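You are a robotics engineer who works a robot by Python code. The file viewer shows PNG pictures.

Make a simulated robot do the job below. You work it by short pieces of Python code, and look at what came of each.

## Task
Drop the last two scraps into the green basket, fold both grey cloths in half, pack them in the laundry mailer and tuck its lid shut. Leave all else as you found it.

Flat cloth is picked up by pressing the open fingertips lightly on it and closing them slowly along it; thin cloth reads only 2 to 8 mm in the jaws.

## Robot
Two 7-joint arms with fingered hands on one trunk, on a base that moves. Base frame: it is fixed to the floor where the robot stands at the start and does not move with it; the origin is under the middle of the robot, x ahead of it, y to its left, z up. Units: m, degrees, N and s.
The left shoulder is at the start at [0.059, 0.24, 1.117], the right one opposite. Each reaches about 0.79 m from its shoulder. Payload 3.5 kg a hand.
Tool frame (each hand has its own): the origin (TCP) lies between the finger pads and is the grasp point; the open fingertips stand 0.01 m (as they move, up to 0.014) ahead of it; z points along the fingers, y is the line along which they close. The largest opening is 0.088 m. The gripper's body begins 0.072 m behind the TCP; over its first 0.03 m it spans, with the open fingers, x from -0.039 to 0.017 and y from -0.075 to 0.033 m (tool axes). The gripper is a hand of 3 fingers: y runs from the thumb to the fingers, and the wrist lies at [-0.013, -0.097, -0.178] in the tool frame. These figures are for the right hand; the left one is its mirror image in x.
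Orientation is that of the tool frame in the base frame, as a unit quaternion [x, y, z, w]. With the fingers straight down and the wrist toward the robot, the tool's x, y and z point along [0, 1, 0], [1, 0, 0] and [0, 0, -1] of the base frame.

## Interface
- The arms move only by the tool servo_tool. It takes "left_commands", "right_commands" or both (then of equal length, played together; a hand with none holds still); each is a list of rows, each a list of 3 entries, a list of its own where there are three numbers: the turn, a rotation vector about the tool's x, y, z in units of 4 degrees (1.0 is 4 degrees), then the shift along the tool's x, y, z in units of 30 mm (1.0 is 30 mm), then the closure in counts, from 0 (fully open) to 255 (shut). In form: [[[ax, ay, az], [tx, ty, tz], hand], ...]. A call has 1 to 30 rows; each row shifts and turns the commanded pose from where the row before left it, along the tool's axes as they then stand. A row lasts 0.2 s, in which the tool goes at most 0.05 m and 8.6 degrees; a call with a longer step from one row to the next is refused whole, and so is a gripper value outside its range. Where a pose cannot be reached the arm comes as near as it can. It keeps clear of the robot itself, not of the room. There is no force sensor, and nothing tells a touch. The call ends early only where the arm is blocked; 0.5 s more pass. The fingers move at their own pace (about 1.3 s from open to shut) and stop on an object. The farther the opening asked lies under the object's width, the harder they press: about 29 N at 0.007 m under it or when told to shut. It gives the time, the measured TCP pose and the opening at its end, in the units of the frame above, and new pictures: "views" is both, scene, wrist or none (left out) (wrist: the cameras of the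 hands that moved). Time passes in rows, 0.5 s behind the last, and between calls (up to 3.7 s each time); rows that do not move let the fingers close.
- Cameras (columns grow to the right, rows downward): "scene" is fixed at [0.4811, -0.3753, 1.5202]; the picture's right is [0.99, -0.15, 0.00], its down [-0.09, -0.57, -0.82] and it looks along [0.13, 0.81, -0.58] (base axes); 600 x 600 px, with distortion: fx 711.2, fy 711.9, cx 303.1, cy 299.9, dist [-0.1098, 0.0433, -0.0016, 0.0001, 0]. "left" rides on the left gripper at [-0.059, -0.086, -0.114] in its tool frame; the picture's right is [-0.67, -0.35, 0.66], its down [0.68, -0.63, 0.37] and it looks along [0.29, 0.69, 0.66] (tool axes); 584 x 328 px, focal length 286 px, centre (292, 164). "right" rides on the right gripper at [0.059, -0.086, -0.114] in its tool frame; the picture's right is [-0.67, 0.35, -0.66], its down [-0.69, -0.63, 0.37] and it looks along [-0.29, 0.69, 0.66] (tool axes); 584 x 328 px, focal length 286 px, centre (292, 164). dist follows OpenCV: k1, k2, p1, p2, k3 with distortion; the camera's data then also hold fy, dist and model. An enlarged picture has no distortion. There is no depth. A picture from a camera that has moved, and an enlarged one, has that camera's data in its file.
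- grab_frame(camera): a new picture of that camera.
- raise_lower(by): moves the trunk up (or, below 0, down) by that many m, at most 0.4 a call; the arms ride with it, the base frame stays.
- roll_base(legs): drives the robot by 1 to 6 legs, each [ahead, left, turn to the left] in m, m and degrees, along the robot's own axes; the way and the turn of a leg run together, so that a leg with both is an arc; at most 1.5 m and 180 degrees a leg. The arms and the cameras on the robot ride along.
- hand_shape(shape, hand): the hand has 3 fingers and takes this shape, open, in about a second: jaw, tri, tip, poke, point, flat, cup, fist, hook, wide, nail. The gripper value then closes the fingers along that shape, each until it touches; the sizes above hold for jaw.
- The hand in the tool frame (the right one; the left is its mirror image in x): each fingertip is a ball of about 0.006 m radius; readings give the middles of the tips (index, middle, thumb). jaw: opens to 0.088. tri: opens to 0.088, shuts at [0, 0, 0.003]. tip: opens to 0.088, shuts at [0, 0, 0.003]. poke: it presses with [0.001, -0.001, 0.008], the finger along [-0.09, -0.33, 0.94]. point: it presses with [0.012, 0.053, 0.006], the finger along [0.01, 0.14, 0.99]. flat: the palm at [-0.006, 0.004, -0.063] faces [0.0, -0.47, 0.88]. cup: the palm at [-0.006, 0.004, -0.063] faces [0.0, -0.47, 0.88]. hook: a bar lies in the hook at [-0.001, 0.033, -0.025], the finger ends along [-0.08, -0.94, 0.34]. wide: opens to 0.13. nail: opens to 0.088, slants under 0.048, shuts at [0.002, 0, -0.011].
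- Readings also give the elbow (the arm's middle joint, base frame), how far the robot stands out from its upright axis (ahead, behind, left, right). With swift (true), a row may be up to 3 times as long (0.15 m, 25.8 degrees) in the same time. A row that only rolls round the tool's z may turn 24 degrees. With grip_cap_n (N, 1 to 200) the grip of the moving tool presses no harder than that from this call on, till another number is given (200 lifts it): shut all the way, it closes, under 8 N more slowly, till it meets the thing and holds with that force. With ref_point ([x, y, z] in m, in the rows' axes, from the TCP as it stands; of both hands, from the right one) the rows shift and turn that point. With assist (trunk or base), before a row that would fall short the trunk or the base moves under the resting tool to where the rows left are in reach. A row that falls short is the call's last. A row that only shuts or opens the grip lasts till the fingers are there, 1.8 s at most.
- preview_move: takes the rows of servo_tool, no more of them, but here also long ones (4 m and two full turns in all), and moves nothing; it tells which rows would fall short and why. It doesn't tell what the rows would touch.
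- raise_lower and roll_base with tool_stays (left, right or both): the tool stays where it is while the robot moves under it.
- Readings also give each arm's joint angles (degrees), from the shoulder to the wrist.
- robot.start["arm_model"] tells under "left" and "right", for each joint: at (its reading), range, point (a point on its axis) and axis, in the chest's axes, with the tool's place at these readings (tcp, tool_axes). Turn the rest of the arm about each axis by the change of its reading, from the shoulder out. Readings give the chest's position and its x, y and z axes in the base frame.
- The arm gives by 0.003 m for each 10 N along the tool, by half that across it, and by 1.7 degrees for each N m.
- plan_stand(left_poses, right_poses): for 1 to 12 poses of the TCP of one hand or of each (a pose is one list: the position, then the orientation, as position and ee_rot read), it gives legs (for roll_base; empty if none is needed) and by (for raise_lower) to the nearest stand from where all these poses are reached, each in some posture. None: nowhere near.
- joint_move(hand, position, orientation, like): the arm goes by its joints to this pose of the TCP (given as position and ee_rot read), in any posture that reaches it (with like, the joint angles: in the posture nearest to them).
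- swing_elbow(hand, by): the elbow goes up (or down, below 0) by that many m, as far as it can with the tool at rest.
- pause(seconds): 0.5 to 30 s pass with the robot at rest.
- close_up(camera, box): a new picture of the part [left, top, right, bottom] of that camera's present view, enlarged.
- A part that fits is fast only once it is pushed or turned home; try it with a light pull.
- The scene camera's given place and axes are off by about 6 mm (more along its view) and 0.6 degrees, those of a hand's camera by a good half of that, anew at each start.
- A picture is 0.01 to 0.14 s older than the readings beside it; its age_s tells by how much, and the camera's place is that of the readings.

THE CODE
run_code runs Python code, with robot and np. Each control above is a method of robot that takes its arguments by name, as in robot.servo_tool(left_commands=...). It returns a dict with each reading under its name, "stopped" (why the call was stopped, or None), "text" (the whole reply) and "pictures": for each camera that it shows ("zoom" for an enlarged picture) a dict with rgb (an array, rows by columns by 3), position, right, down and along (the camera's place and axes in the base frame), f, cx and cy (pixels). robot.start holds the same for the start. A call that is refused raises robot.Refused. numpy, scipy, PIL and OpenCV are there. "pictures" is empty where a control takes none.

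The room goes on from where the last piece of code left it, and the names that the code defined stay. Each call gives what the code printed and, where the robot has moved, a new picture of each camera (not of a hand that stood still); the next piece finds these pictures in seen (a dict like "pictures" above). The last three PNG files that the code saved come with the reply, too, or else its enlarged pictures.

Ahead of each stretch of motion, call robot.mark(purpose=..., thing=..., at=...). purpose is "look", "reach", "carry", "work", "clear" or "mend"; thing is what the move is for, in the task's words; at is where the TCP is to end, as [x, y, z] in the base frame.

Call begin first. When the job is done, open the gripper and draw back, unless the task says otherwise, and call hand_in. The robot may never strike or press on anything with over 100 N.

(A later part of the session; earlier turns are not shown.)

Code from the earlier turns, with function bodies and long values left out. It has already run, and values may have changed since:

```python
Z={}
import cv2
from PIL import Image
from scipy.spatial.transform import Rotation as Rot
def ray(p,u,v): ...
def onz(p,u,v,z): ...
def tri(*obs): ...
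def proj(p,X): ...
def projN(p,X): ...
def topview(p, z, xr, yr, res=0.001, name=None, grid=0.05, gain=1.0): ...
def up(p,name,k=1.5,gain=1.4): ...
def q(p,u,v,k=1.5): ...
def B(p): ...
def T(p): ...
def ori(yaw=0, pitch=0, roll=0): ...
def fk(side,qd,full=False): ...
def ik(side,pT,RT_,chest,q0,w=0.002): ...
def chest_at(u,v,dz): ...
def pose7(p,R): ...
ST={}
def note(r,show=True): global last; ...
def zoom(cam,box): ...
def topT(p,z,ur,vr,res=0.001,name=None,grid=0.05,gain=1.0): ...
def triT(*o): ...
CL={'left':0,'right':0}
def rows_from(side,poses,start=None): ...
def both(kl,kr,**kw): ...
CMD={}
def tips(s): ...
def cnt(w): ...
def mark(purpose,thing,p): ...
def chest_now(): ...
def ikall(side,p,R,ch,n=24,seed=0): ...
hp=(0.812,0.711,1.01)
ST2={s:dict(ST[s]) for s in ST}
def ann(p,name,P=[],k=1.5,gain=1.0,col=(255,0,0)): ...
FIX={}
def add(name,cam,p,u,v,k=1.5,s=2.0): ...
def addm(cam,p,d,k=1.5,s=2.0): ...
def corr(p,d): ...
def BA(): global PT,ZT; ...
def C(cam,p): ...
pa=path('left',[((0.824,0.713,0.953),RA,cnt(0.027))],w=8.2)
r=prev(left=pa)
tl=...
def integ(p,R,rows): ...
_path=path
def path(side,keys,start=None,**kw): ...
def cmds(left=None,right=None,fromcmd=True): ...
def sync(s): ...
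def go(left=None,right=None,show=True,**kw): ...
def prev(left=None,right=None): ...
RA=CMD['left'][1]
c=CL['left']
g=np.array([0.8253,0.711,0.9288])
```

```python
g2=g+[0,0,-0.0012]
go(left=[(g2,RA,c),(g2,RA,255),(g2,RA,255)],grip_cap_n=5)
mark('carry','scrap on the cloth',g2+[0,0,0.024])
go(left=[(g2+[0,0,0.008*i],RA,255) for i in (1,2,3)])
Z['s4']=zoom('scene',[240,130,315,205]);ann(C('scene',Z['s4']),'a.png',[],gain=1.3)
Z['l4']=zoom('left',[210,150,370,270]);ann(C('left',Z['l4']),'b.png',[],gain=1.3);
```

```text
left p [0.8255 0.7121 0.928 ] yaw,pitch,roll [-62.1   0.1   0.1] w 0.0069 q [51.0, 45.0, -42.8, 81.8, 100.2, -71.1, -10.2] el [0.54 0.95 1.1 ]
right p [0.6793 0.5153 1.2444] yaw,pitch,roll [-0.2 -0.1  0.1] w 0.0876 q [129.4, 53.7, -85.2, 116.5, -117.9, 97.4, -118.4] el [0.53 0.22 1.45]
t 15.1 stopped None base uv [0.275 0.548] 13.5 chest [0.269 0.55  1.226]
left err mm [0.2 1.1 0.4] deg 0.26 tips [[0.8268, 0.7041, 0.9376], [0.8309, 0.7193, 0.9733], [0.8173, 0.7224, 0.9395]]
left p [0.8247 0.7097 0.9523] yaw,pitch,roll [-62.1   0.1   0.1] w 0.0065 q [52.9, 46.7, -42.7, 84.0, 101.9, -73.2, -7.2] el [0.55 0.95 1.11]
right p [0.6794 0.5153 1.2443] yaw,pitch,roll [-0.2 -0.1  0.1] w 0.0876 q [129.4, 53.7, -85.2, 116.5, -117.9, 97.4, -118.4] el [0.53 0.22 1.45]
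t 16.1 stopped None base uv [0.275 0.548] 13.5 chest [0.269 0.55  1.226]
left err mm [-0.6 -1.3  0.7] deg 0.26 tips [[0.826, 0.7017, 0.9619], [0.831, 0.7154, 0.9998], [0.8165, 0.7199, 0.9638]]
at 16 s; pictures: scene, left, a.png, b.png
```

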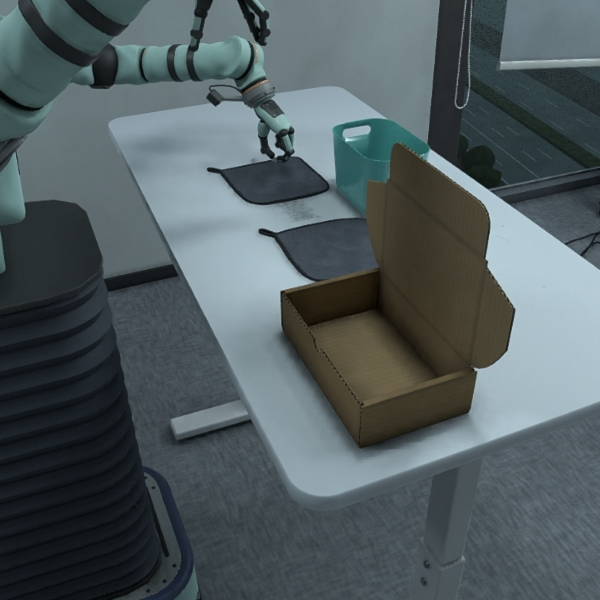

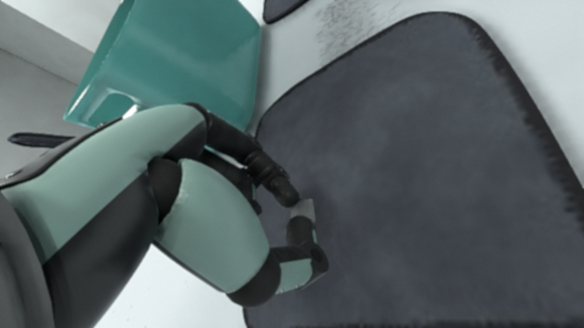

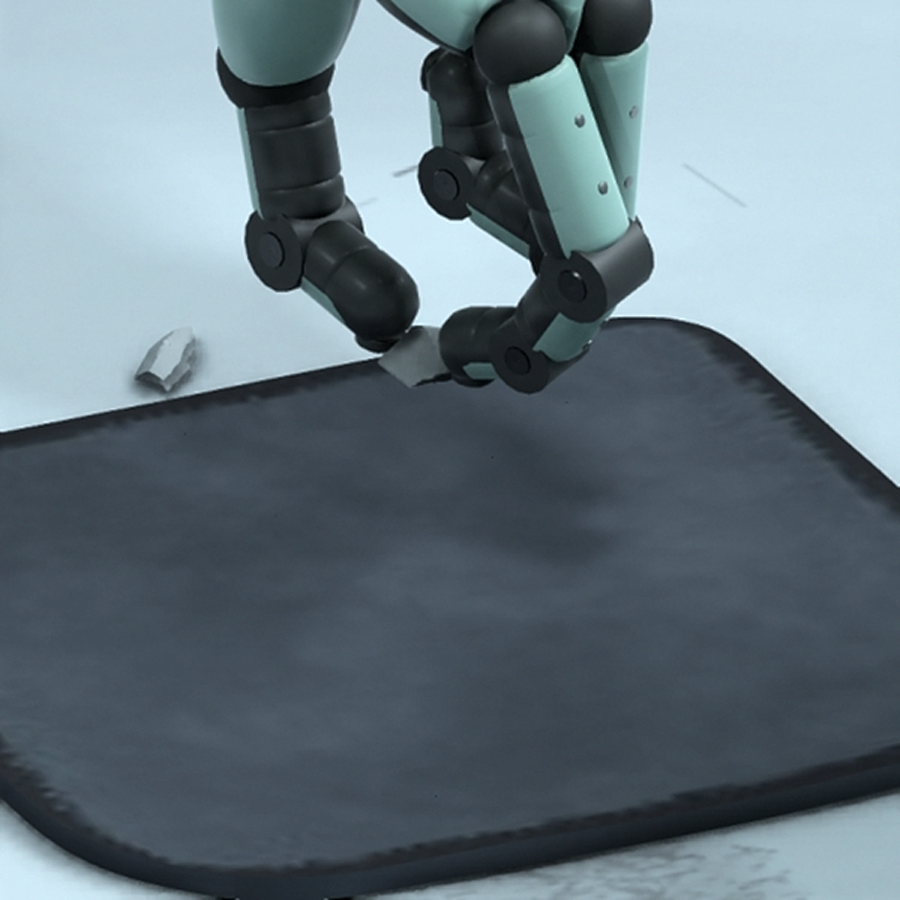

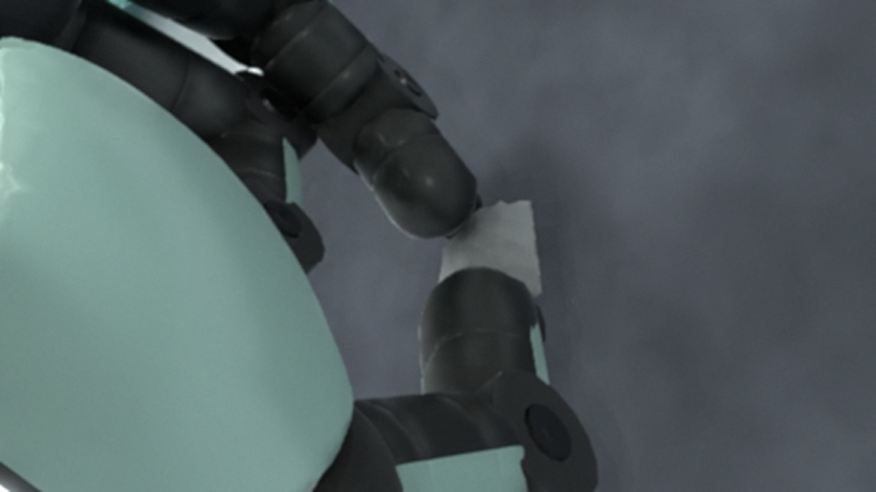

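```python
print('basket handle left',triT((C('scene',Z['s_bask']),198,182),q(C('right',Z['r3']),340,92)))
for z in (1.035,1.045,1.055):
    print(z,'scene',[T(onz(C('scene',Z['s_bask']),u,v,z))[:2].round(3).tolist() for u,v in [(160,235),(200,135),(420,185),(400,298)]],'right',[T(onz(*q(C('right',Z['r3']),u,v),z))[:2].round(3).tolist() for u,v in [(420,265),(345,65),(540,155),(603,345)]])
bk=np.array([0.948,0.548,1.04])
pa=path('left',[((0.835,0.70,1.03),None,255),((0.88,0.645,1.085),ori(-50),255),((0.94,0.56,1.075),ori(-45),255),(bk,None,255)],v=0.03,w=4)
print(len(pa),prev(left=pa))
```

```text
basket handle left (array([0.9486, 0.622 , 1.0262]), [0.0006, 0.0006])
1.035 scene [[0.898, 0.557], [0.963, 0.65], [1.021, 0.559], [0.956, 0.461]] right [[0.897, 0.54], [0.956, 0.629], [1.022, 0.53], [0.951, 0.44]]
1.045 scene [[0.887, 0.535], [0.951, 0.627], [1.008, 0.538], [0.944, 0.442]] right [[0.888, 0.541], [0.945, 0.627], [1.009, 0.532], [0.94, 0.444]]
1.055 scene [[0.876, 0.514], [0.939, 0.603], [0.995, 0.516], [0.932, 0.422]] right [[0.879, 0.543], [0.933, 0.626], [0.996, 0.533], [0.929, 0.449]]
12 True
at 16 s; pictures: scene
```

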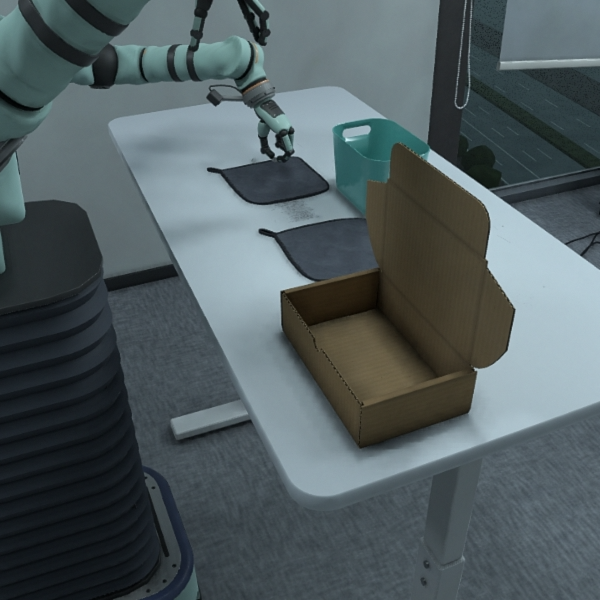

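```python
mark('carry','first scrap to the green basket',bk)
go(left=pa)
Z['l5']=zoom('left',[150,100,450,300]);ann(Z['l5'],'a.png',gain=1.3)
if ST['left']['w']>0.003:
    mark('clear','first scrap',bk)
    go(left=[(bk,CMD['left'][1],cnt(0.021))])
    Z['l6']=zoom('left',[150,100,450,300]);ann(Z['l6'],'b.png',gain=1.3)
```

```text
left p [0.9494 0.5449 1.0421] yaw,pitch,roll [-45.1  -0.2  -0. ] w 0.0064 q [86.8, 13.3, -48.7, 29.7, 94.4, -69.6, 1.4] el [0.63 0.74 1.21]
right p [0.6794 0.5137 1.2455] yaw,pitch,roll [-0.2 -0.   0. ] w 0.0876 q [129.4, 53.7, -85.1, 116.6, -117.9, 97.4, -118.3] el [0.53 0.22 1.45]
t 18.9 stopped None base uv [0.275 0.548] 13.5 chest [0.27  0.551 1.224]
left err mm [ 1.4 -3.1  2.1] deg 0.21 tips [[0.953, 0.5376, 1.0517], [0.9539, 0.5521, 1.0896], [0.9383, 0.5516, 1.0541]]
left p [0.9485 0.5465 1.0397] yaw,pitch,roll [-45.1  -0.3   0. ] w 0.0201 q [86.1, 14.1, -49.0, 31.7, 94.1, -69.7, 2.6] el [0.62 0.75 1.21]
right p [0.6794 0.5135 1.2454] yaw,pitch,roll [-0.2 -0.1  0.1] w 0.0876 q [129.4, 53.7, -85.1, 116.6, -117.9, 97.4, -118.4] el [0.53 0.22 1.45]
t 20.8 stopped None base uv [0.275 0.548] 13.5 chest [0.27  0.551 1.224]
left err mm [ 0.5 -1.5 -0.3] deg 0.29 tips [[0.9586, 0.534, 1.0491], [0.9528, 0.5546, 1.0796], [0.9344, 0.5575, 1.0512]]
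at 21 s; pictures: scene, left, a.png, b.png
```

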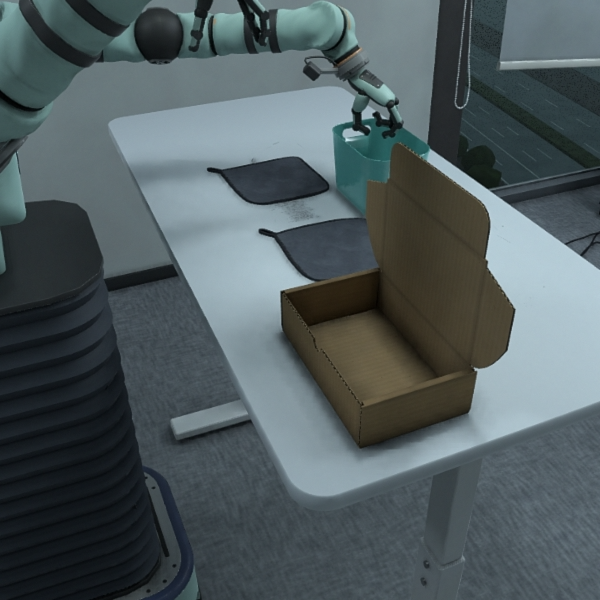

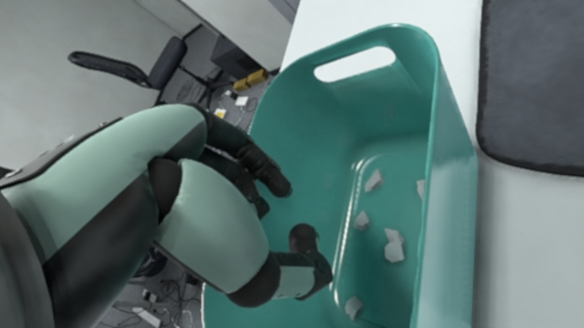

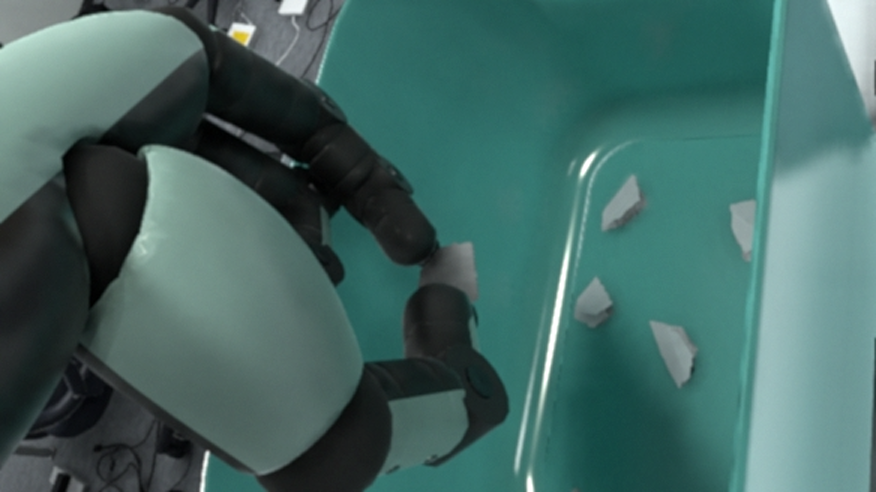

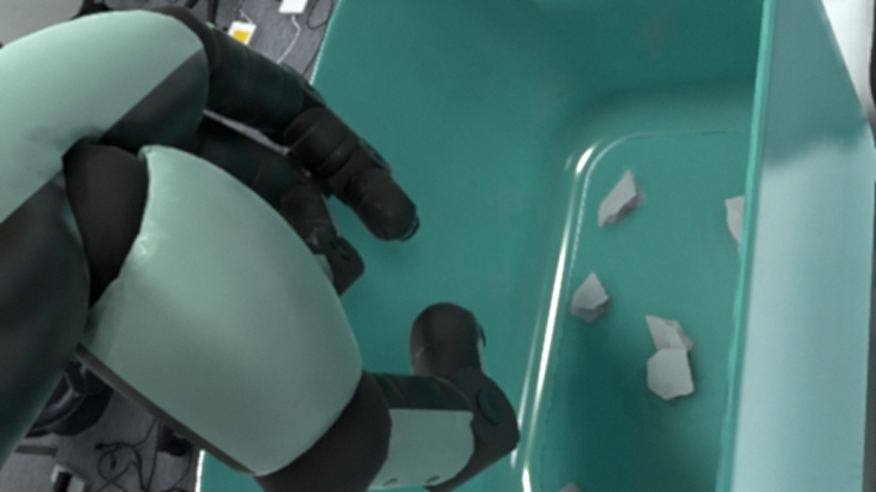

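```python
RB=ori(-35);gB=np.array([0.8022,0.7862,0.9255])
pa=path('left',[((0.935,0.565,1.078),None,None),((0.87,0.67,1.075),ori(-40),None),((0.81,0.775,0.99),RB,None),(gB+[0,0,0.016],RB,None)],v=0.045)
if prev(left=pa):
    mark('reach','second scrap',gB)
    go(left=pa)
    Z['l7']=zoom('left',[230,160,380,270]);Z['s7']=zoom('scene',[220,120,290,190])
    tl=list(tips('left'))
    ann(C('left',Z['l7']),'a.png',tl+[(0.8007,0.7852,0.9315)],gain=1.2);ann(C('scene',Z['s7']),'b.png',tl+[(0.8007,0.7852,0.9315)],gain=1.2)
```

```text
left p [0.8011 0.7879 0.9392] yaw,pitch,roll [-35.3   0.1  -0.1] w 0.0201 q [45.1, 61.8, -45.4, 99.5, 83.6, -61.0, 23.9] el [0.49 1.02 1.13]
right p [0.6796 0.5151 1.2443] yaw,pitch,roll [-0.2 -0.1 -0.1] w 0.0876 q [129.4, 53.7, -85.2, 116.4, -117.8, 97.4, -118.5] el [0.54 0.22 1.44]
t 23.8 stopped None base uv [0.275 0.548] 13.5 chest [0.269 0.552 1.224]
left err mm [-1.1  1.7 -2.3] deg 0.32 tips [[0.8131, 0.7773, 0.9487], [0.8038, 0.7968, 0.9791], [0.7852, 0.7963, 0.9506]]
at 24 s; pictures: scene, left, a.png, b.png
```

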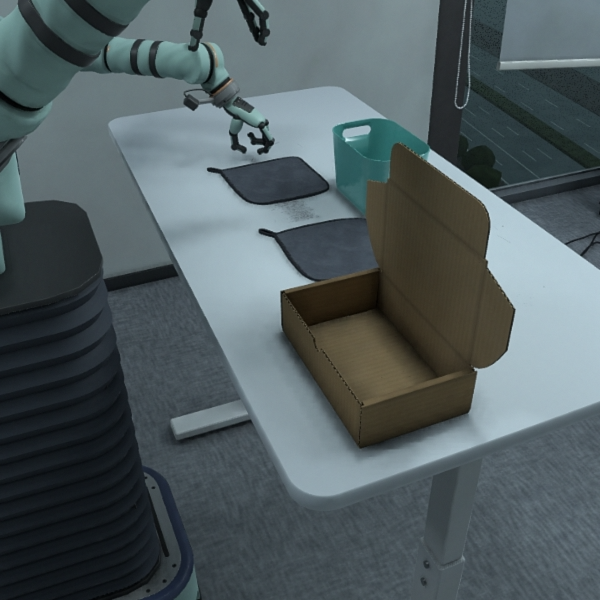

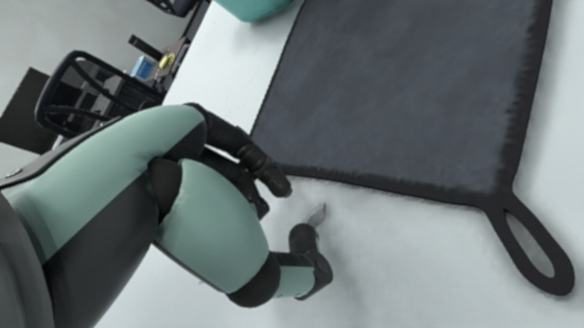

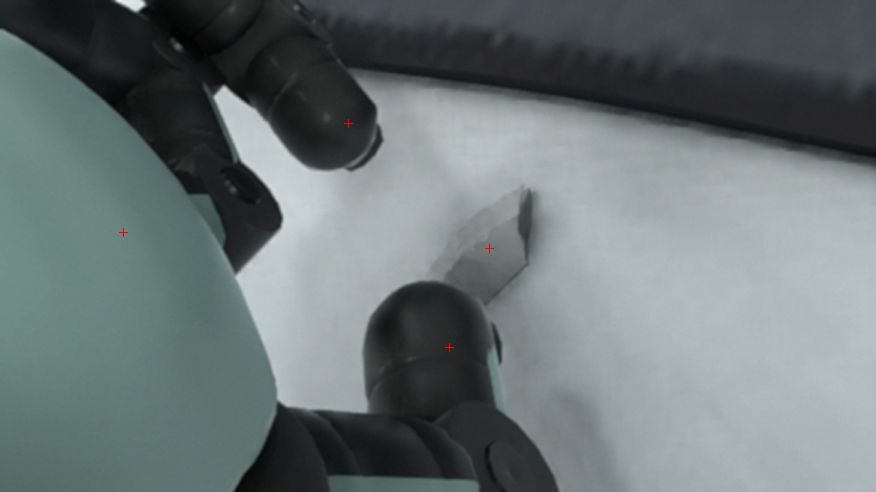

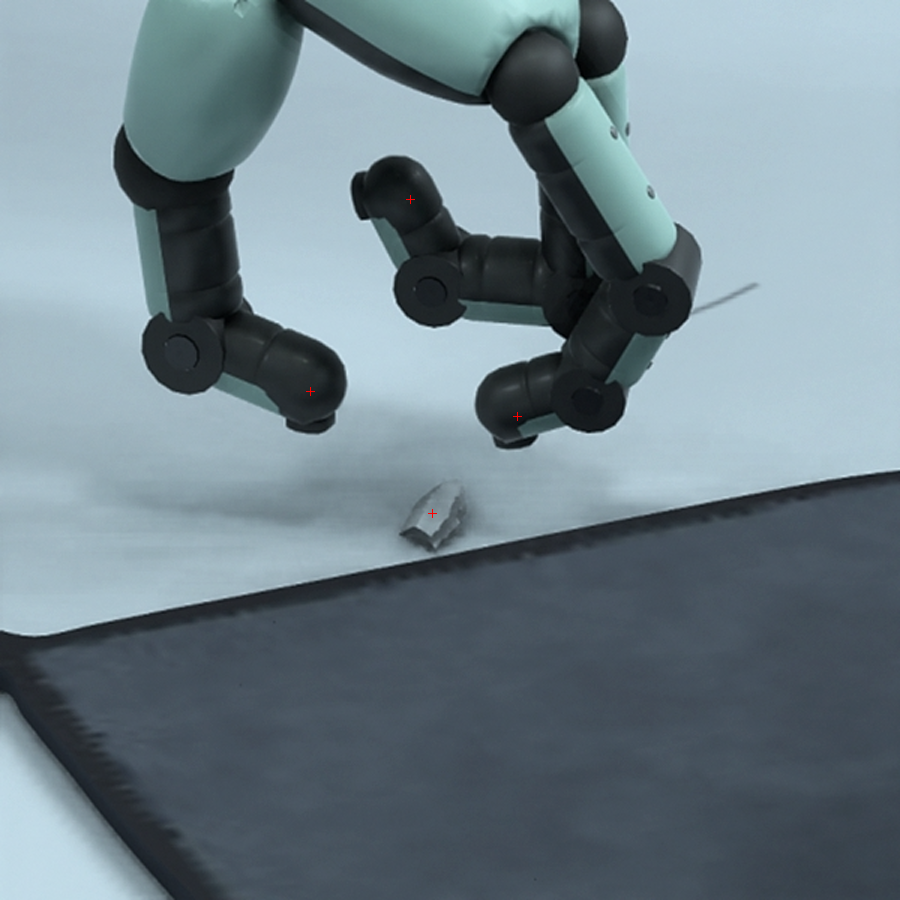

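```python
c=CL['left'];gB=np.array([0.8024,0.7858,0.9248])
go(left=[(gB+[0,0,0.007],RB,c),(gB+[0,0,0.002],RB,c),(gB,RB,c),(gB,RB,c),(gB,RB,255),(gB,RB,255)],grip_cap_n=5)
mark('carry','second scrap',gB+[0,0,0.024])
go(left=[(gB+[0,0,0.008*i],RB,255) for i in (1,2,3)])
Z['l7']=zoom('left',[230,160,380,270]);Z['s7']=zoom('scene',[220,120,290,190])
ann(Z['l7'],'a.png',gain=1.2);ann(Z['s7'],'b.png',gain=1.2);
```

```text
left p [0.8013 0.7853 0.9262] yaw,pitch,roll [-35.3   0.1  -0.1] w 0.0001 q [44.1, 60.4, -45.9, 98.1, 82.0, -59.5, 22.9] el [0.49 1.02 1.13]
right p [0.6792 0.5147 1.2443] yaw,pitch,roll [-0.2 -0.   0. ] w 0.0876 q [129.4, 53.7, -85.2, 116.4, -117.8, 97.4, -118.5] el [0.54 0.22 1.44]
t 26.5 stopped None base uv [0.275 0.548] 13.5 chest [0.269 0.552 1.224]
left err mm [-1.1 -0.5  1.4] deg 0.32 tips [[0.8005, 0.7811, 0.9377], [0.8025, 0.7927, 0.9716], [0.7933, 0.7881, 0.9395]]
left p [0.8027 0.7856 0.9492] yaw,pitch,roll [-35.3   0.2  -0.1] w 0.0001 q [46.1, 62.2, -45.3, 99.7, 84.7, -61.9, 24.4] el [0.49 1.02 1.14]
right p [0.6794 0.5149 1.2444] yaw,pitch,roll [-0.2 -0.   0. ] w 0.0876 q [129.4, 53.7, -85.1, 116.4, -117.8, 97.4, -118.5] el [0.54 0.22 1.44]
t 27.5 stopped None base uv [0.275 0.548] 13.5 chest [0.269 0.552 1.224]
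left err mm [ 0.3 -0.2  0.4] deg 0.38 tips [[0.8019, 0.7815, 0.9607], [0.8046, 0.7926, 0.9971], [0.7955, 0.7877, 0.9604]]
at 27 s; pictures: scene, left, a.png, b.png
```

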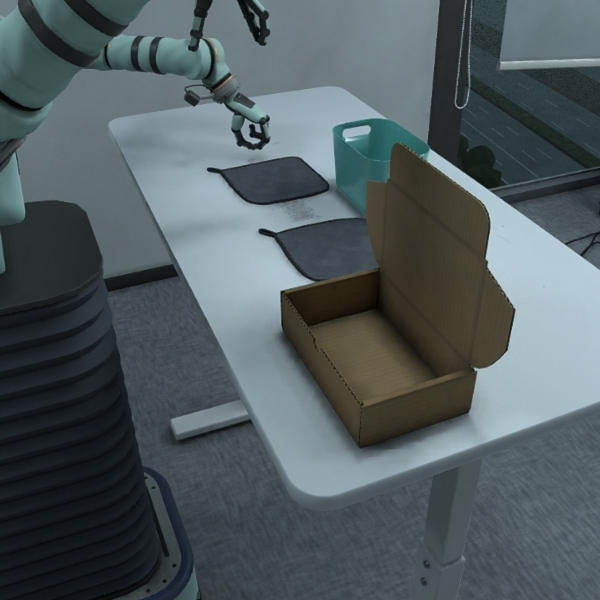

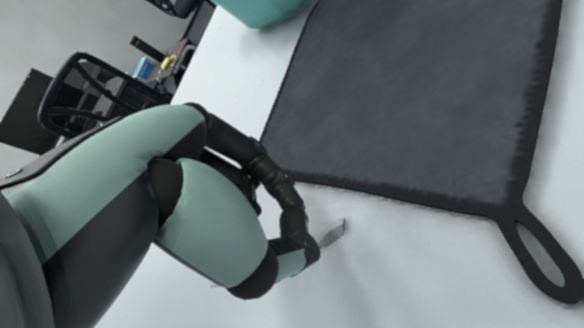

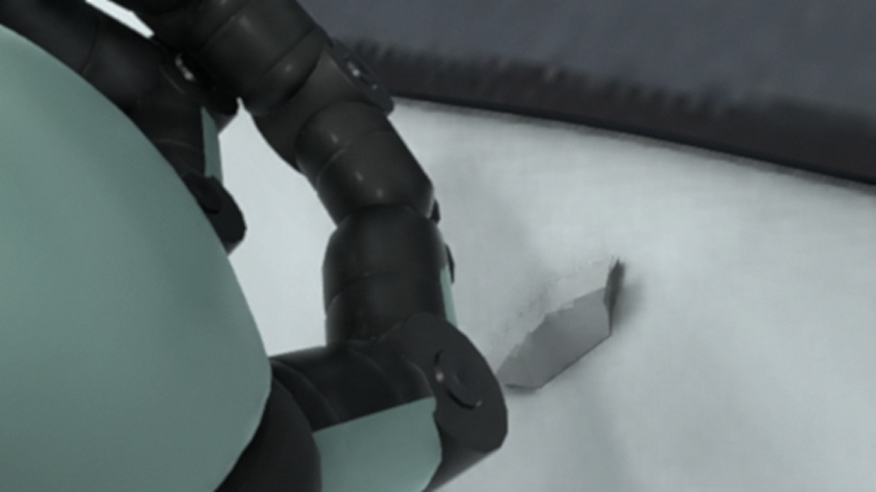

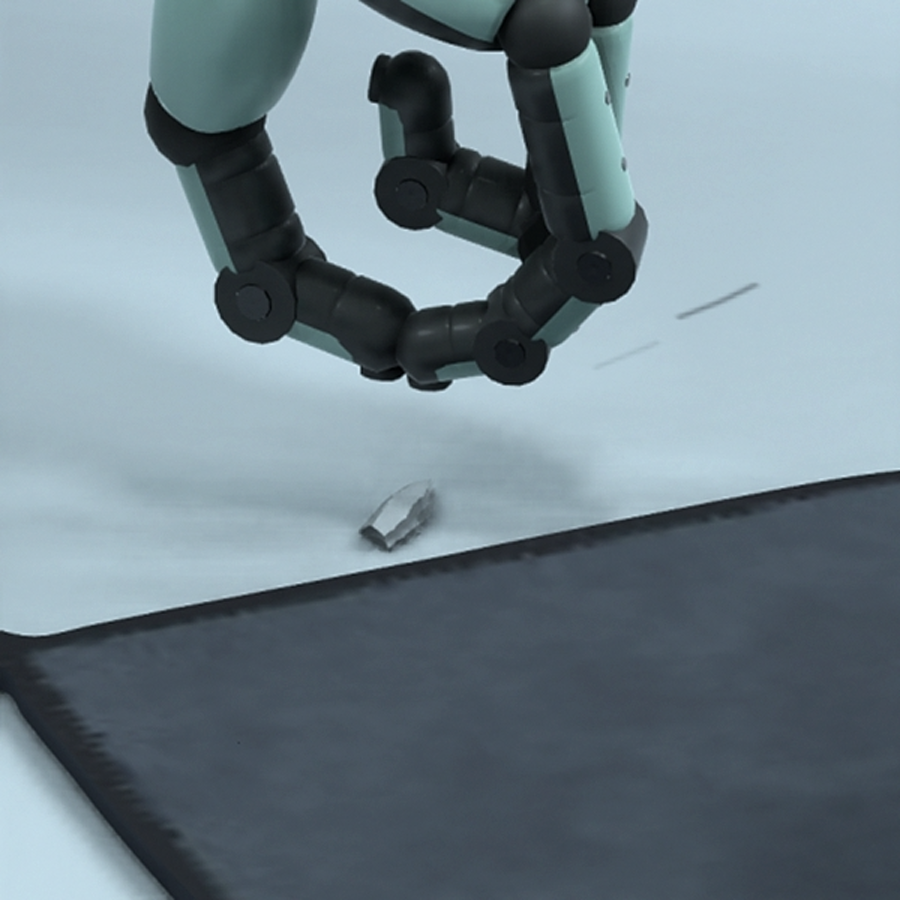

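```python
print([T(onz(*q(C('left',Z['l7']),u,v),0.930)).round(4) for u,v in [(610,335),(537,389),(620,262),(503,378)]])
print(triT(q(C('left',Z['l7']),610,335),q(C('scene',Z['s7']),360,533)),triT(q(C('left',Z['l7']),620,262),q(C('scene',Z['s7']),389,550)))
a=topT(C('left',Z['l7']),0.931,(0.775,0.815),(0.765,0.81),0.0001,grid=0.005);b=topT(C('scene',Z['s7']),0.931,(0.775,0.815),(0.765,0.81),0.0001,grid=0.005)
Image.fromarray(np.hstack([a,b])).save('a.png')
```

```text
[array([0.79  , 0.7875, 0.93  ]), array([0.7974, 0.7966, 0.93  ]), array([0.7918, 0.7791, 0.93  ]), array([0.8027, 0.797 , 0.93  ])]
(array([0.7897, 0.7875, 0.9295]), [0.0005, 0.0005]) (array([0.7915, 0.7791, 0.9297]), [0.0004, 0.0004])
at 27 s; pictures: a.png
```

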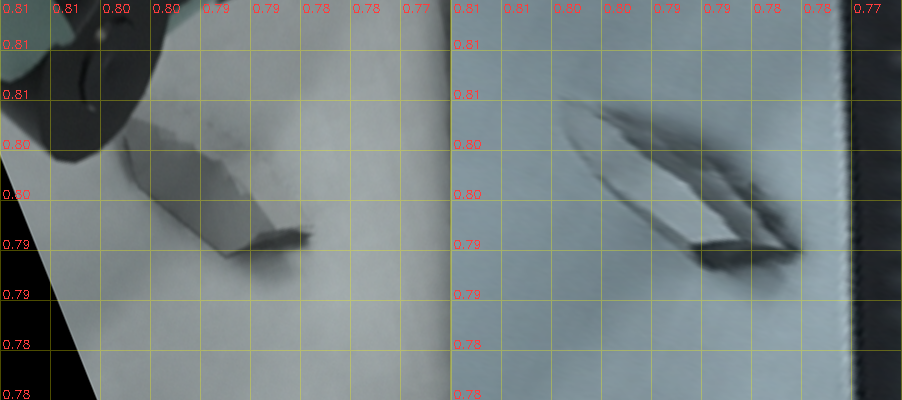

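```python
RB=ori(-40);gB=np.array([0.8,0.7897,0.9215]);c=cnt(0.019)
mark('mend','second scrap',gB)
go(left=[(gB+[0.001,-0.002,0.021],ori(-37.5),c),(gB+[0,0,0.014],RB,c),(gB+[0,0,0.008],RB,c),(gB+[0,0,0.003],RB,c),(gB,RB,c)],grip_cap_n=5)
Z['l7']=zoom('left',[230,160,380,270]);Z['s7']=zoom('scene',[220,120,290,190])
ann(Z['l7'],'a.png',gain=1.2);ann(Z['s7'],'b.png',gain=1.2);print(ST['left']['tips'])
```

```text
left p [0.8008 0.7893 0.9233] yaw,pitch,roll [-39.9   0.2  -0.3] w 0.019 q [44.0, 60.4, -45.5, 95.9, 87.5, -58.7, 13.4] el [0.49 1.02 1.13]
right p [0.6793 0.5149 1.2444] yaw,pitch,roll [-0.2 -0.   0. ] w 0.0876 q [129.4, 53.7, -85.2, 116.4, -117.8, 97.4, -118.5] el [0.54 0.22 1.44]
t 28.7 stopped None base uv [0.275 0.548] 13.5 chest [0.269 0.552 1.224]
left err mm [ 0.8 -0.4  1.8] deg 0.37 tips [[0.8113, 0.7774, 0.9345], [0.8032, 0.7971, 0.963], [0.7871, 0.7979, 0.9342]]
[[-0.0025  0.0157 -0.0111]
 [ 0.0073 -0.003  -0.0397]
 [-0.0023 -0.016  -0.011 ]]
at 29 s; pictures: scene, left, a.png, b.png
```

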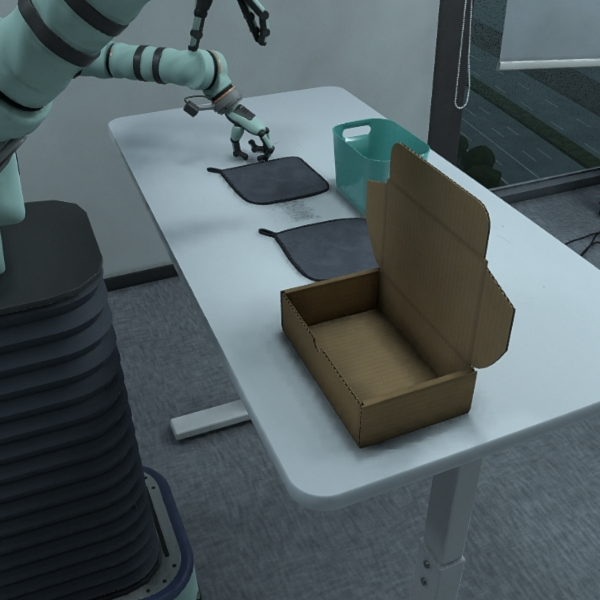

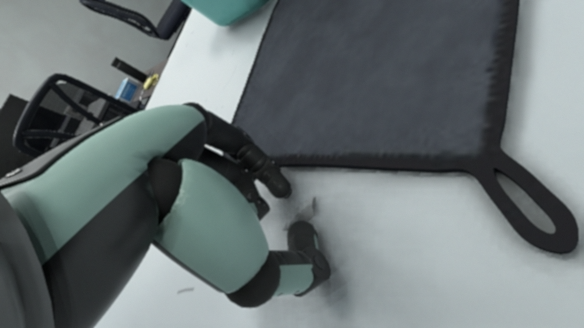

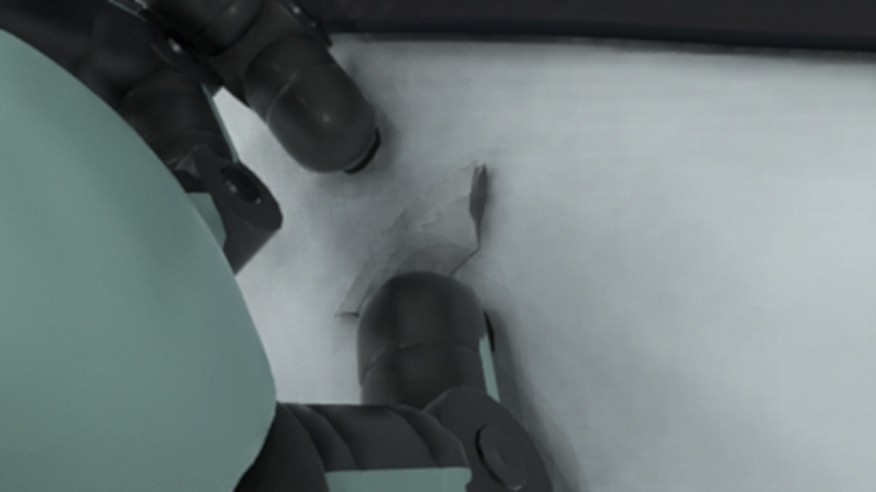

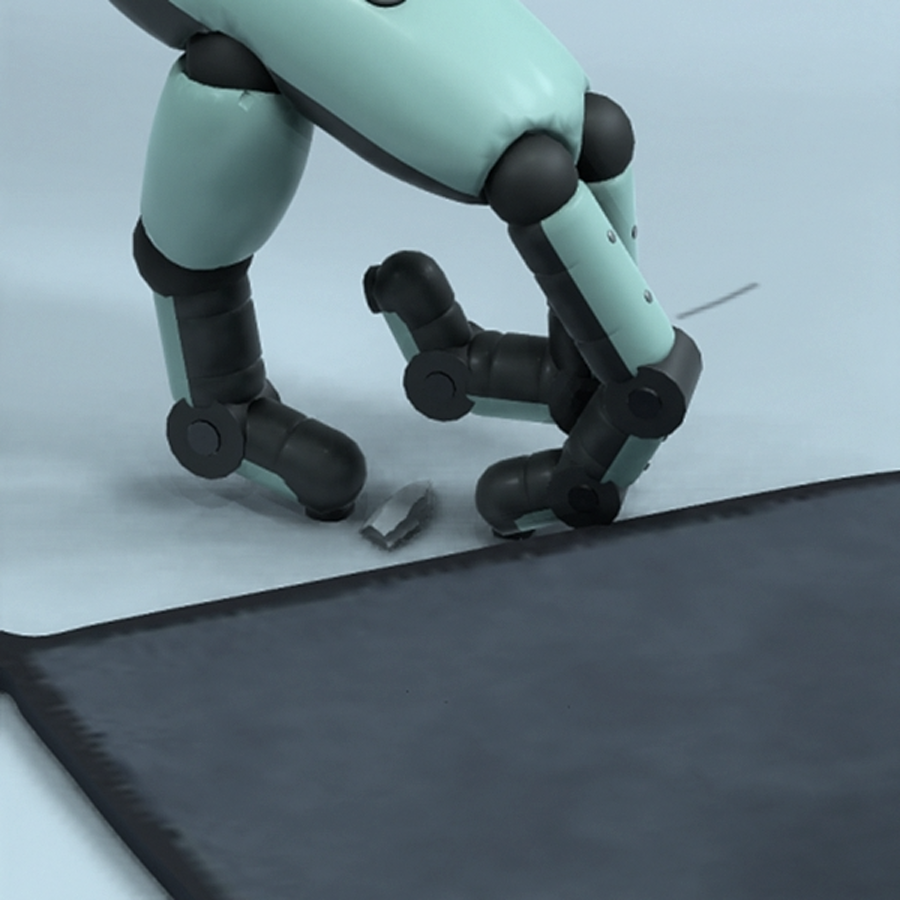

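```python
go(left=[(gB,RB,255),(gB,RB,255)],grip_cap_n=5);print(ST['left']['tips'])
Z['l7']=zoom('left',[230,160,380,270]);Z['s7']=zoom('scene',[220,120,290,190])
ann(Z['l7'],'a.png',gain=1.4);ann(Z['s7'],'b.png',gain=1.4);
```

```text
left p [0.8008 0.7892 0.9233] yaw,pitch,roll [-39.9   0.2  -0.3] w 0.0051 q [44.0, 60.4, -45.5, 95.9, 87.4, -58.7, 13.4] el [0.49 1.02 1.13]
right p [0.6794 0.5146 1.2443] yaw,pitch,roll [-0.2 -0.1  0.1] w 0.0876 q [129.4, 53.7, -85.2, 116.4, -117.8, 97.4, -118.5] el [0.54 0.22 1.44]
t 29.6 stopped None base uv [0.275 0.548] 13.5 chest [0.269 0.552 1.224]
left err mm [ 0.8 -0.5  1.8] deg 0.37 tips [[0.8037, 0.7831, 0.9335], [0.8032, 0.797, 0.963], [0.7905, 0.7947, 0.9338]]
[[-0.0029  0.0062 -0.0102]
 [ 0.0073 -0.003  -0.0397]
 [-0.0024 -0.0114 -0.0105]]
at 30 s; pictures: scene, left, a.png, b.png
```

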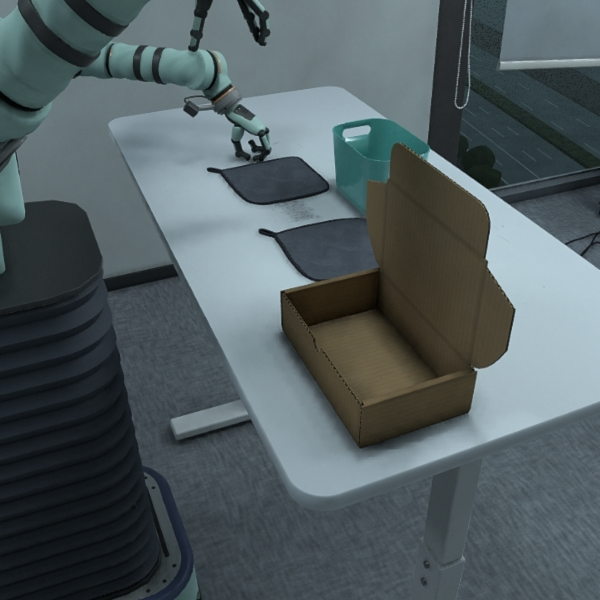

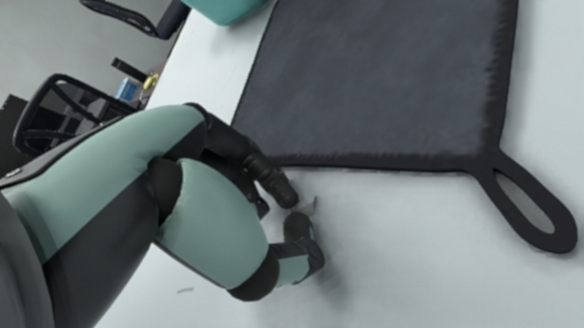

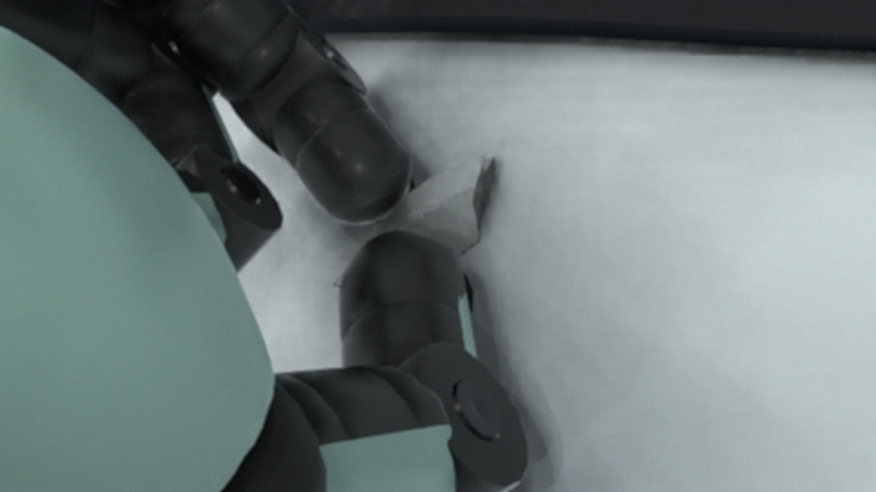

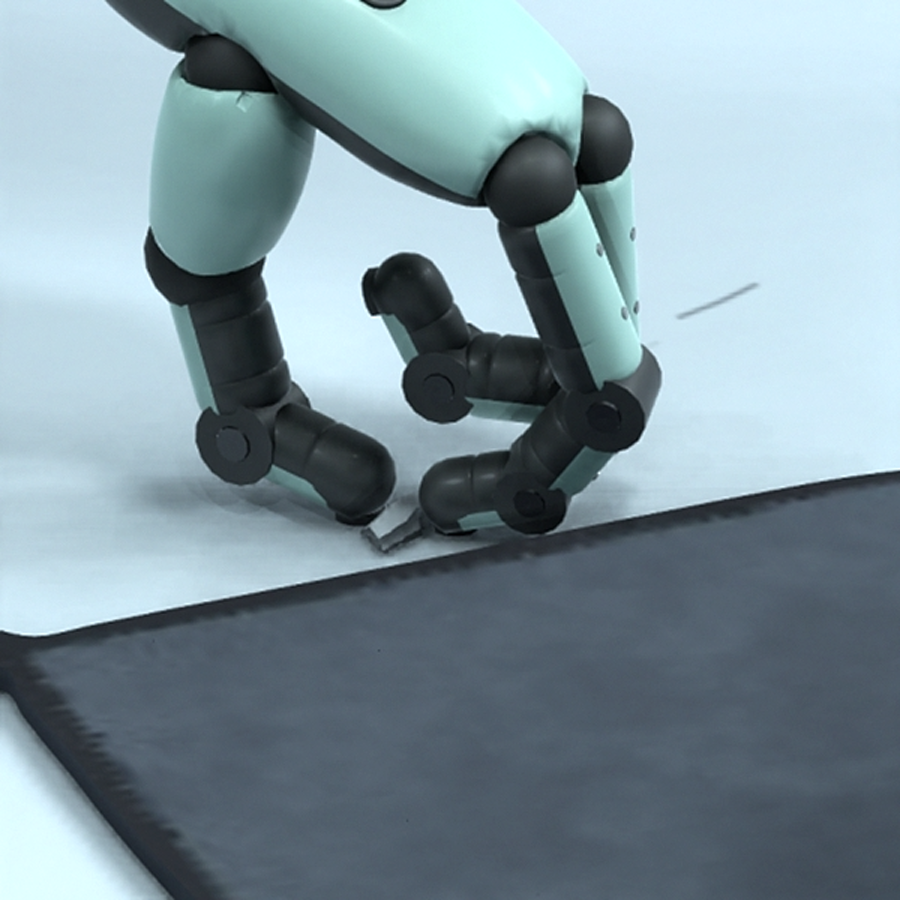

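```python
bk=np.array([0.946,0.555,1.04])
mark('carry','second scrap to the green basket',bk)
go(left=[(gB+[0,0,0.008*i],RB,255) for i in (1,2,3,4)])
Z['l7']=zoom('left',[230,160,380,270]);ann(Z['l7'],'a.png',gain=1.4)
if ST['left']['w']>0.003:
    pa=path('left',[((0.815,0.76,1.02),None,255),((0.875,0.665,1.082),ori(-42),255),((0.935,0.57,1.075),ori(-42),255),(bk,None,255)],v=0.032,w=4)
    go(left=pa)
    Z['l5']=zoom('left',[150,100,450,328]);ann(Z['l5'],'b.png',gain=1.3)
    if ST['left']['w']>0.003:
        mark('clear','second scrap',bk)
        go(left=[(bk,CMD['left'][1],cnt(0.03))])
        Z['l6']=zoom('left',[150,100,450,328]);ann(Z['l6'],'c.png',gain=1.3)
```

```text
left p [0.8001 0.7897 0.9538] yaw,pitch,roll [-39.9   0.1  -0.2] w 0.0 q [46.4, 63.0, -44.8, 98.4, 90.6, -61.8, 16.0] el [0.49 1.02 1.14]
right p [0.6795 0.515  1.2443] yaw,pitch,roll [-0.2 -0.1  0.1] w 0.0876 q [129.4, 53.7, -85.2, 116.4, -117.8, 97.4, -118.5] el [0.54 0.22 1.44]
t 30.9 stopped None base uv [0.275 0.548] 13.5 chest [0.269 0.552 1.224]
left err mm [ 0.1 -0.   0.3] deg 0.26 tips [[0.8003, 0.7843, 0.9644], [0.8024, 0.7973, 0.9946], [0.7941, 0.7925, 0.9655]]
at 31 s; pictures: scene, left, a.png
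```

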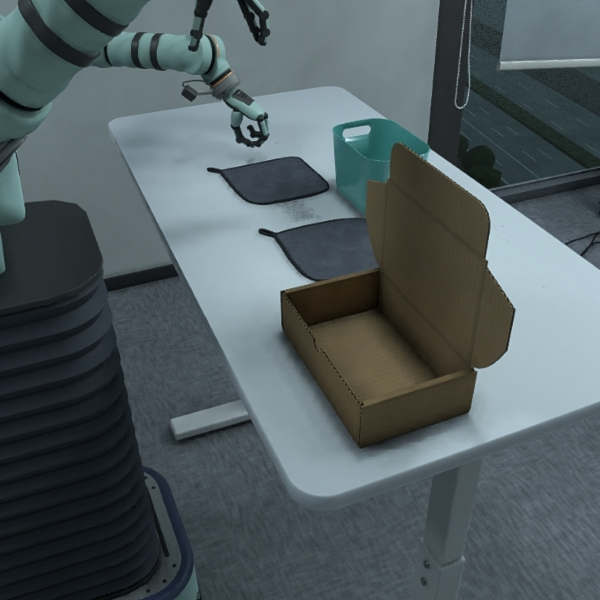

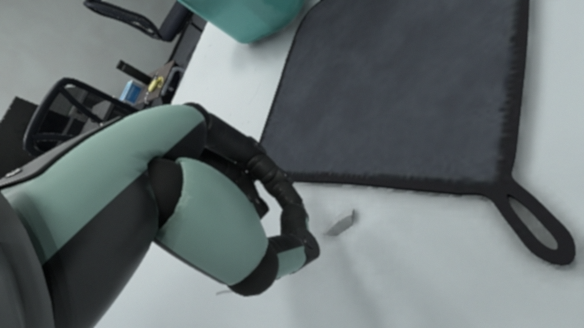

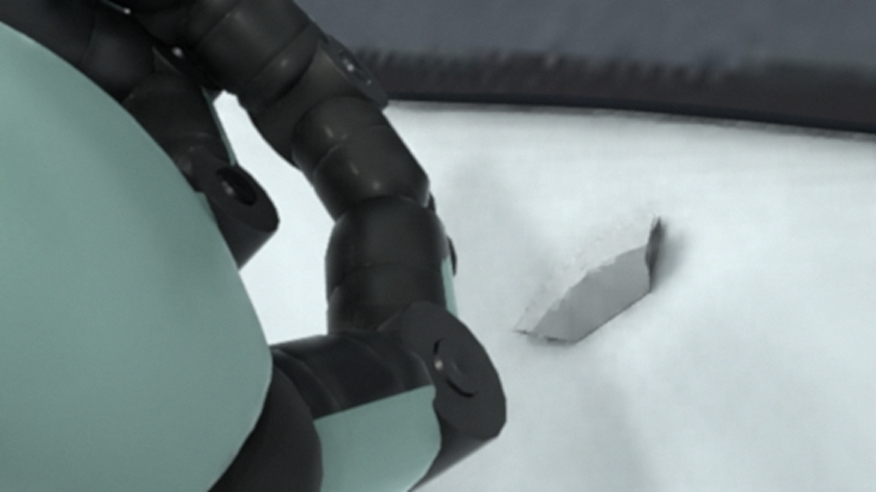

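```python
Z['l8']=zoom('left',[310,200,372,245]);Z['s8']=zoom('scene',[242,150,262,170])
Z['r8']=zoom('right',[0,55,48,85])
def stretch(p,name,k=1.5):
    im=p['rgb'].astype(float).mean(2);lo,hi=np.percentile(im,[0.2,99.9]);im=np.clip((im-lo)/(hi-lo),0,1)**1.6*255
    im=cv2.resize(im.astype(np.uint8),None,fx=k,fy=k,interpolation=cv2.INTER_CUBIC);Image.fromarray(im).save(name)
stretch(Z['l8'],'a.png');stretch(Z['s8'],'b.png');stretch(Z['r8'],'c.png')
```

```text
at 31 s; pictures: a.png, b.png, c.png
```

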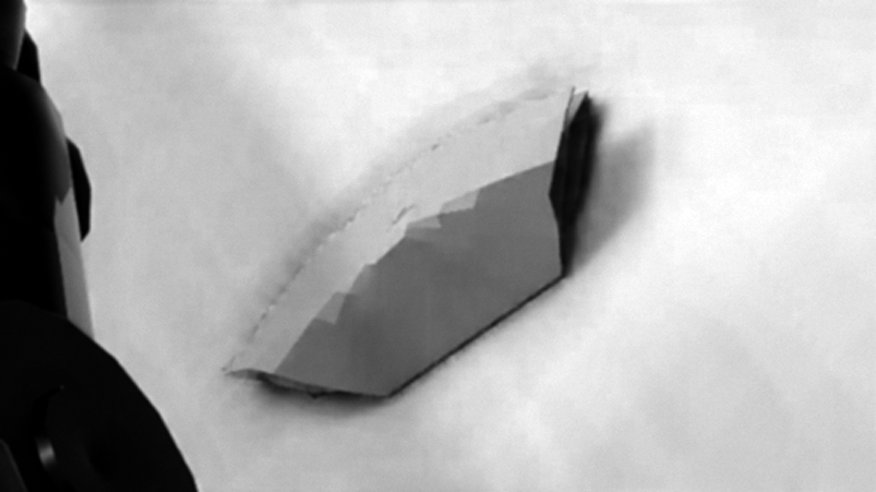

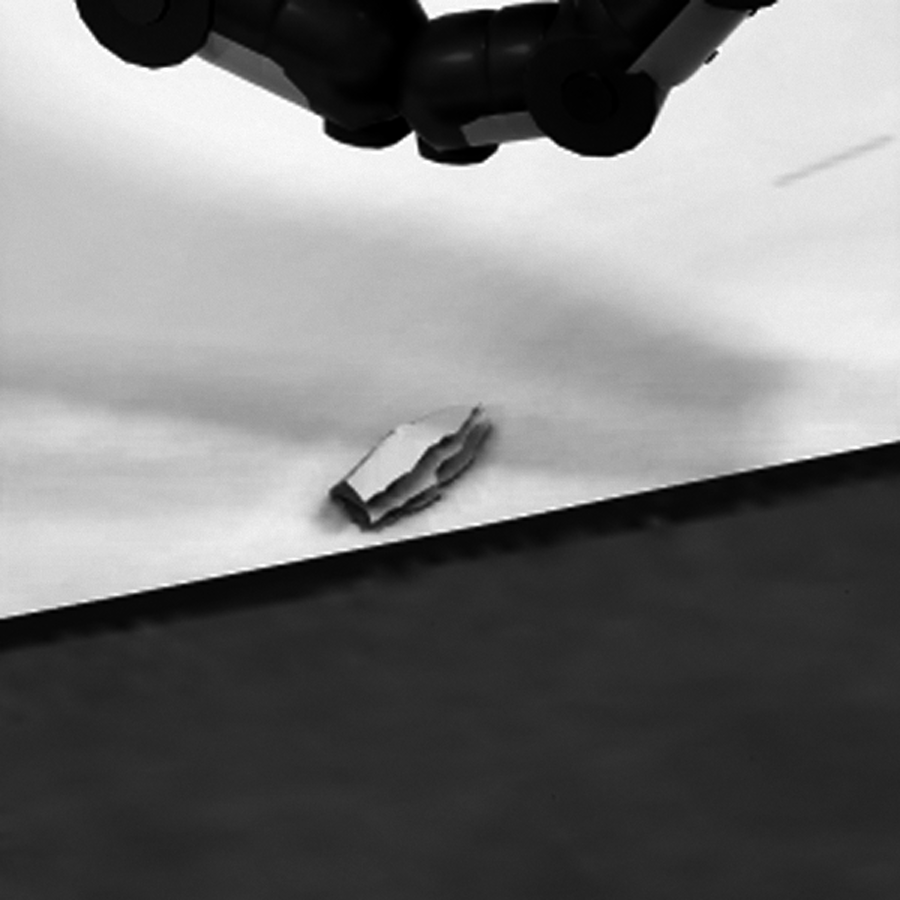

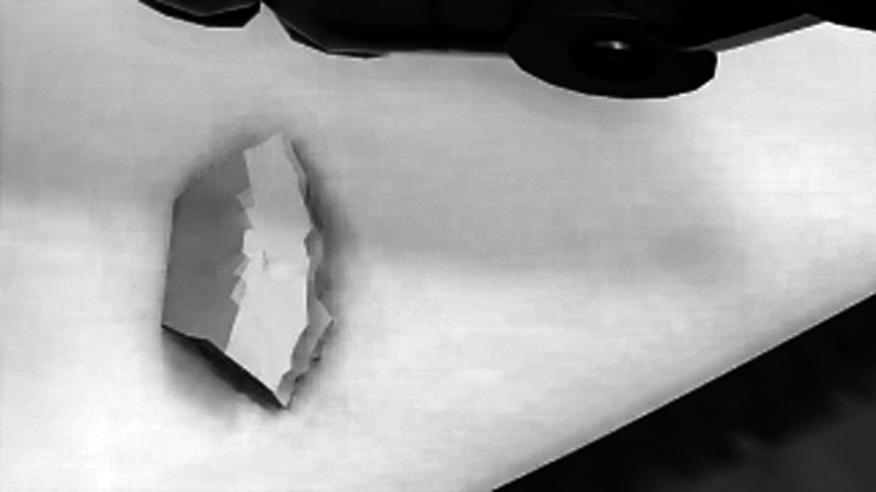

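```python
L8,R8,S8=C('left',Z['l8']),C('right',Z['r8']),C('scene',Z['s8'])
for n,l,r_,s in [('P1',(562,275),(163,325),(331,494)),('P2',(388,396),(175,202),None),('Ltip',(224,372),(279,134),(480,404)),('Rtip top',(574,88),(277,393),(365,504)),('Rtip base',(588,93),(285,407),(371,524)),('ridgeR',(554,162),(226,352),(346,483)),('ridgeM',(405,236),(243,250),(400,427)),('ridgeL',(273,372),(245,152),(440,410)),('farM',None,(305,240),(444,437)),('farbase',None,(333,319),(438,497))]:
    ob=[q(p,*x) for p,x in ((L8,l),(R8,r_),(S8,s)) if x]
    print(n,triT(*ob),triT(ob[0],ob[-1])[0])
```

```text
P1 (array([0.7877, 0.7855, 0.9294]), [0.0018, 0.0012, 0.0012]) [0.7878 0.7863 0.9297]
P2 (array([0.7974, 0.7936, 0.9279]), [0.0013, 0.0013]) [0.7974 0.7936 0.9279]
Ltip (array([0.8047, 0.7944, 0.9313]), [0.0018, 0.0013, 0.0011]) [0.805  0.7953 0.9315]
Rtip top (array([0.7879, 0.7767, 0.932 ]), [0.0018, 0.0012, 0.0013]) [0.788  0.7775 0.9323]
Rtip base (array([0.7883, 0.7765, 0.9301]), [0.0018, 0.0012, 0.0013]) [0.7884 0.7773 0.9304]
ridgeR (array([0.7876, 0.7805, 0.9325]), [0.0018, 0.0012, 0.0013]) [0.7877 0.7813 0.9328]
ridgeM (array([0.7942, 0.7859, 0.9343]), [0.0015, 0.0011, 0.0008]) [0.7944 0.7866 0.9345]
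ridgeL (array([0.8012, 0.7938, 0.9318]), [0.0019, 0.0012, 0.0015]) [0.8012 0.7946 0.9321]
farM (array([0.7971, 0.784 , 0.9336]), [0.0005, 0.0005]) [0.7971 0.784  0.9336]
farbase (array([0.795 , 0.7796, 0.9302]), [0.0007, 0.0007]) [0.795  0.7796 0.9302]
at 31 s; pictures: none, as the robot has not moved
```

```python
RB=ori(43);c=cnt(0.029)
hB=np.array([0.7972,0.7882,0.934])
pa=path('left',[(hB,RB,c)],w=8.4)
pa=[(p,R,c) for p,R,_ in pa]
if prev(left=pa):
    mark('mend','second scrap',hB)
    go(left=pa);print(ST['left']['tips'])
    Z['l7']=zoom('left',[230,160,380,270]);Z['s7']=zoom('scene',[220,120,290,190])
    tl=list(tips('left'));E=[(0.805,0.7953,0.9315),(0.788,0.7775,0.9323)]
    ann(C('left',Z['l7']),'a.png',tl+E,gain=1.2);ann(C('scene',Z['s7']),'b.png',tl+E,gain=1.2)
```

```text
left p [0.7976 0.7873 0.9334] yaw,pitch,roll [42.8 -0.4  0.2] w 0.0294 q [50.0, 45.9, -49.1, 102.3, 72.0, -125.7, 138.3] el [0.54 0.96 1.1 ]
right p [0.6798 0.515  1.2446] yaw,pitch,roll [-0.2 -0.1  0.1] w 0.0876 q [129.5, 53.7, -85.1, 116.4, -117.8, 97.4, -118.5] el [0.54 0.22 1.44]
t 33.5 stopped None base uv [0.275 0.548] 13.5 chest [0.269 0.551 1.223]
left err mm [ 0.4 -0.9 -0.6] deg 0.51 tips [[0.8129, 0.8001, 0.9445], [0.7907, 0.7907, 0.9728], [0.7828, 0.7723, 0.9447]]
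[[-0.001   0.0199 -0.0113]
 [ 0.0073 -0.003  -0.0393]
 [-0.0009 -0.0211 -0.0111]]
at 34 s; pictures: scene, left, a.png, b.png
```

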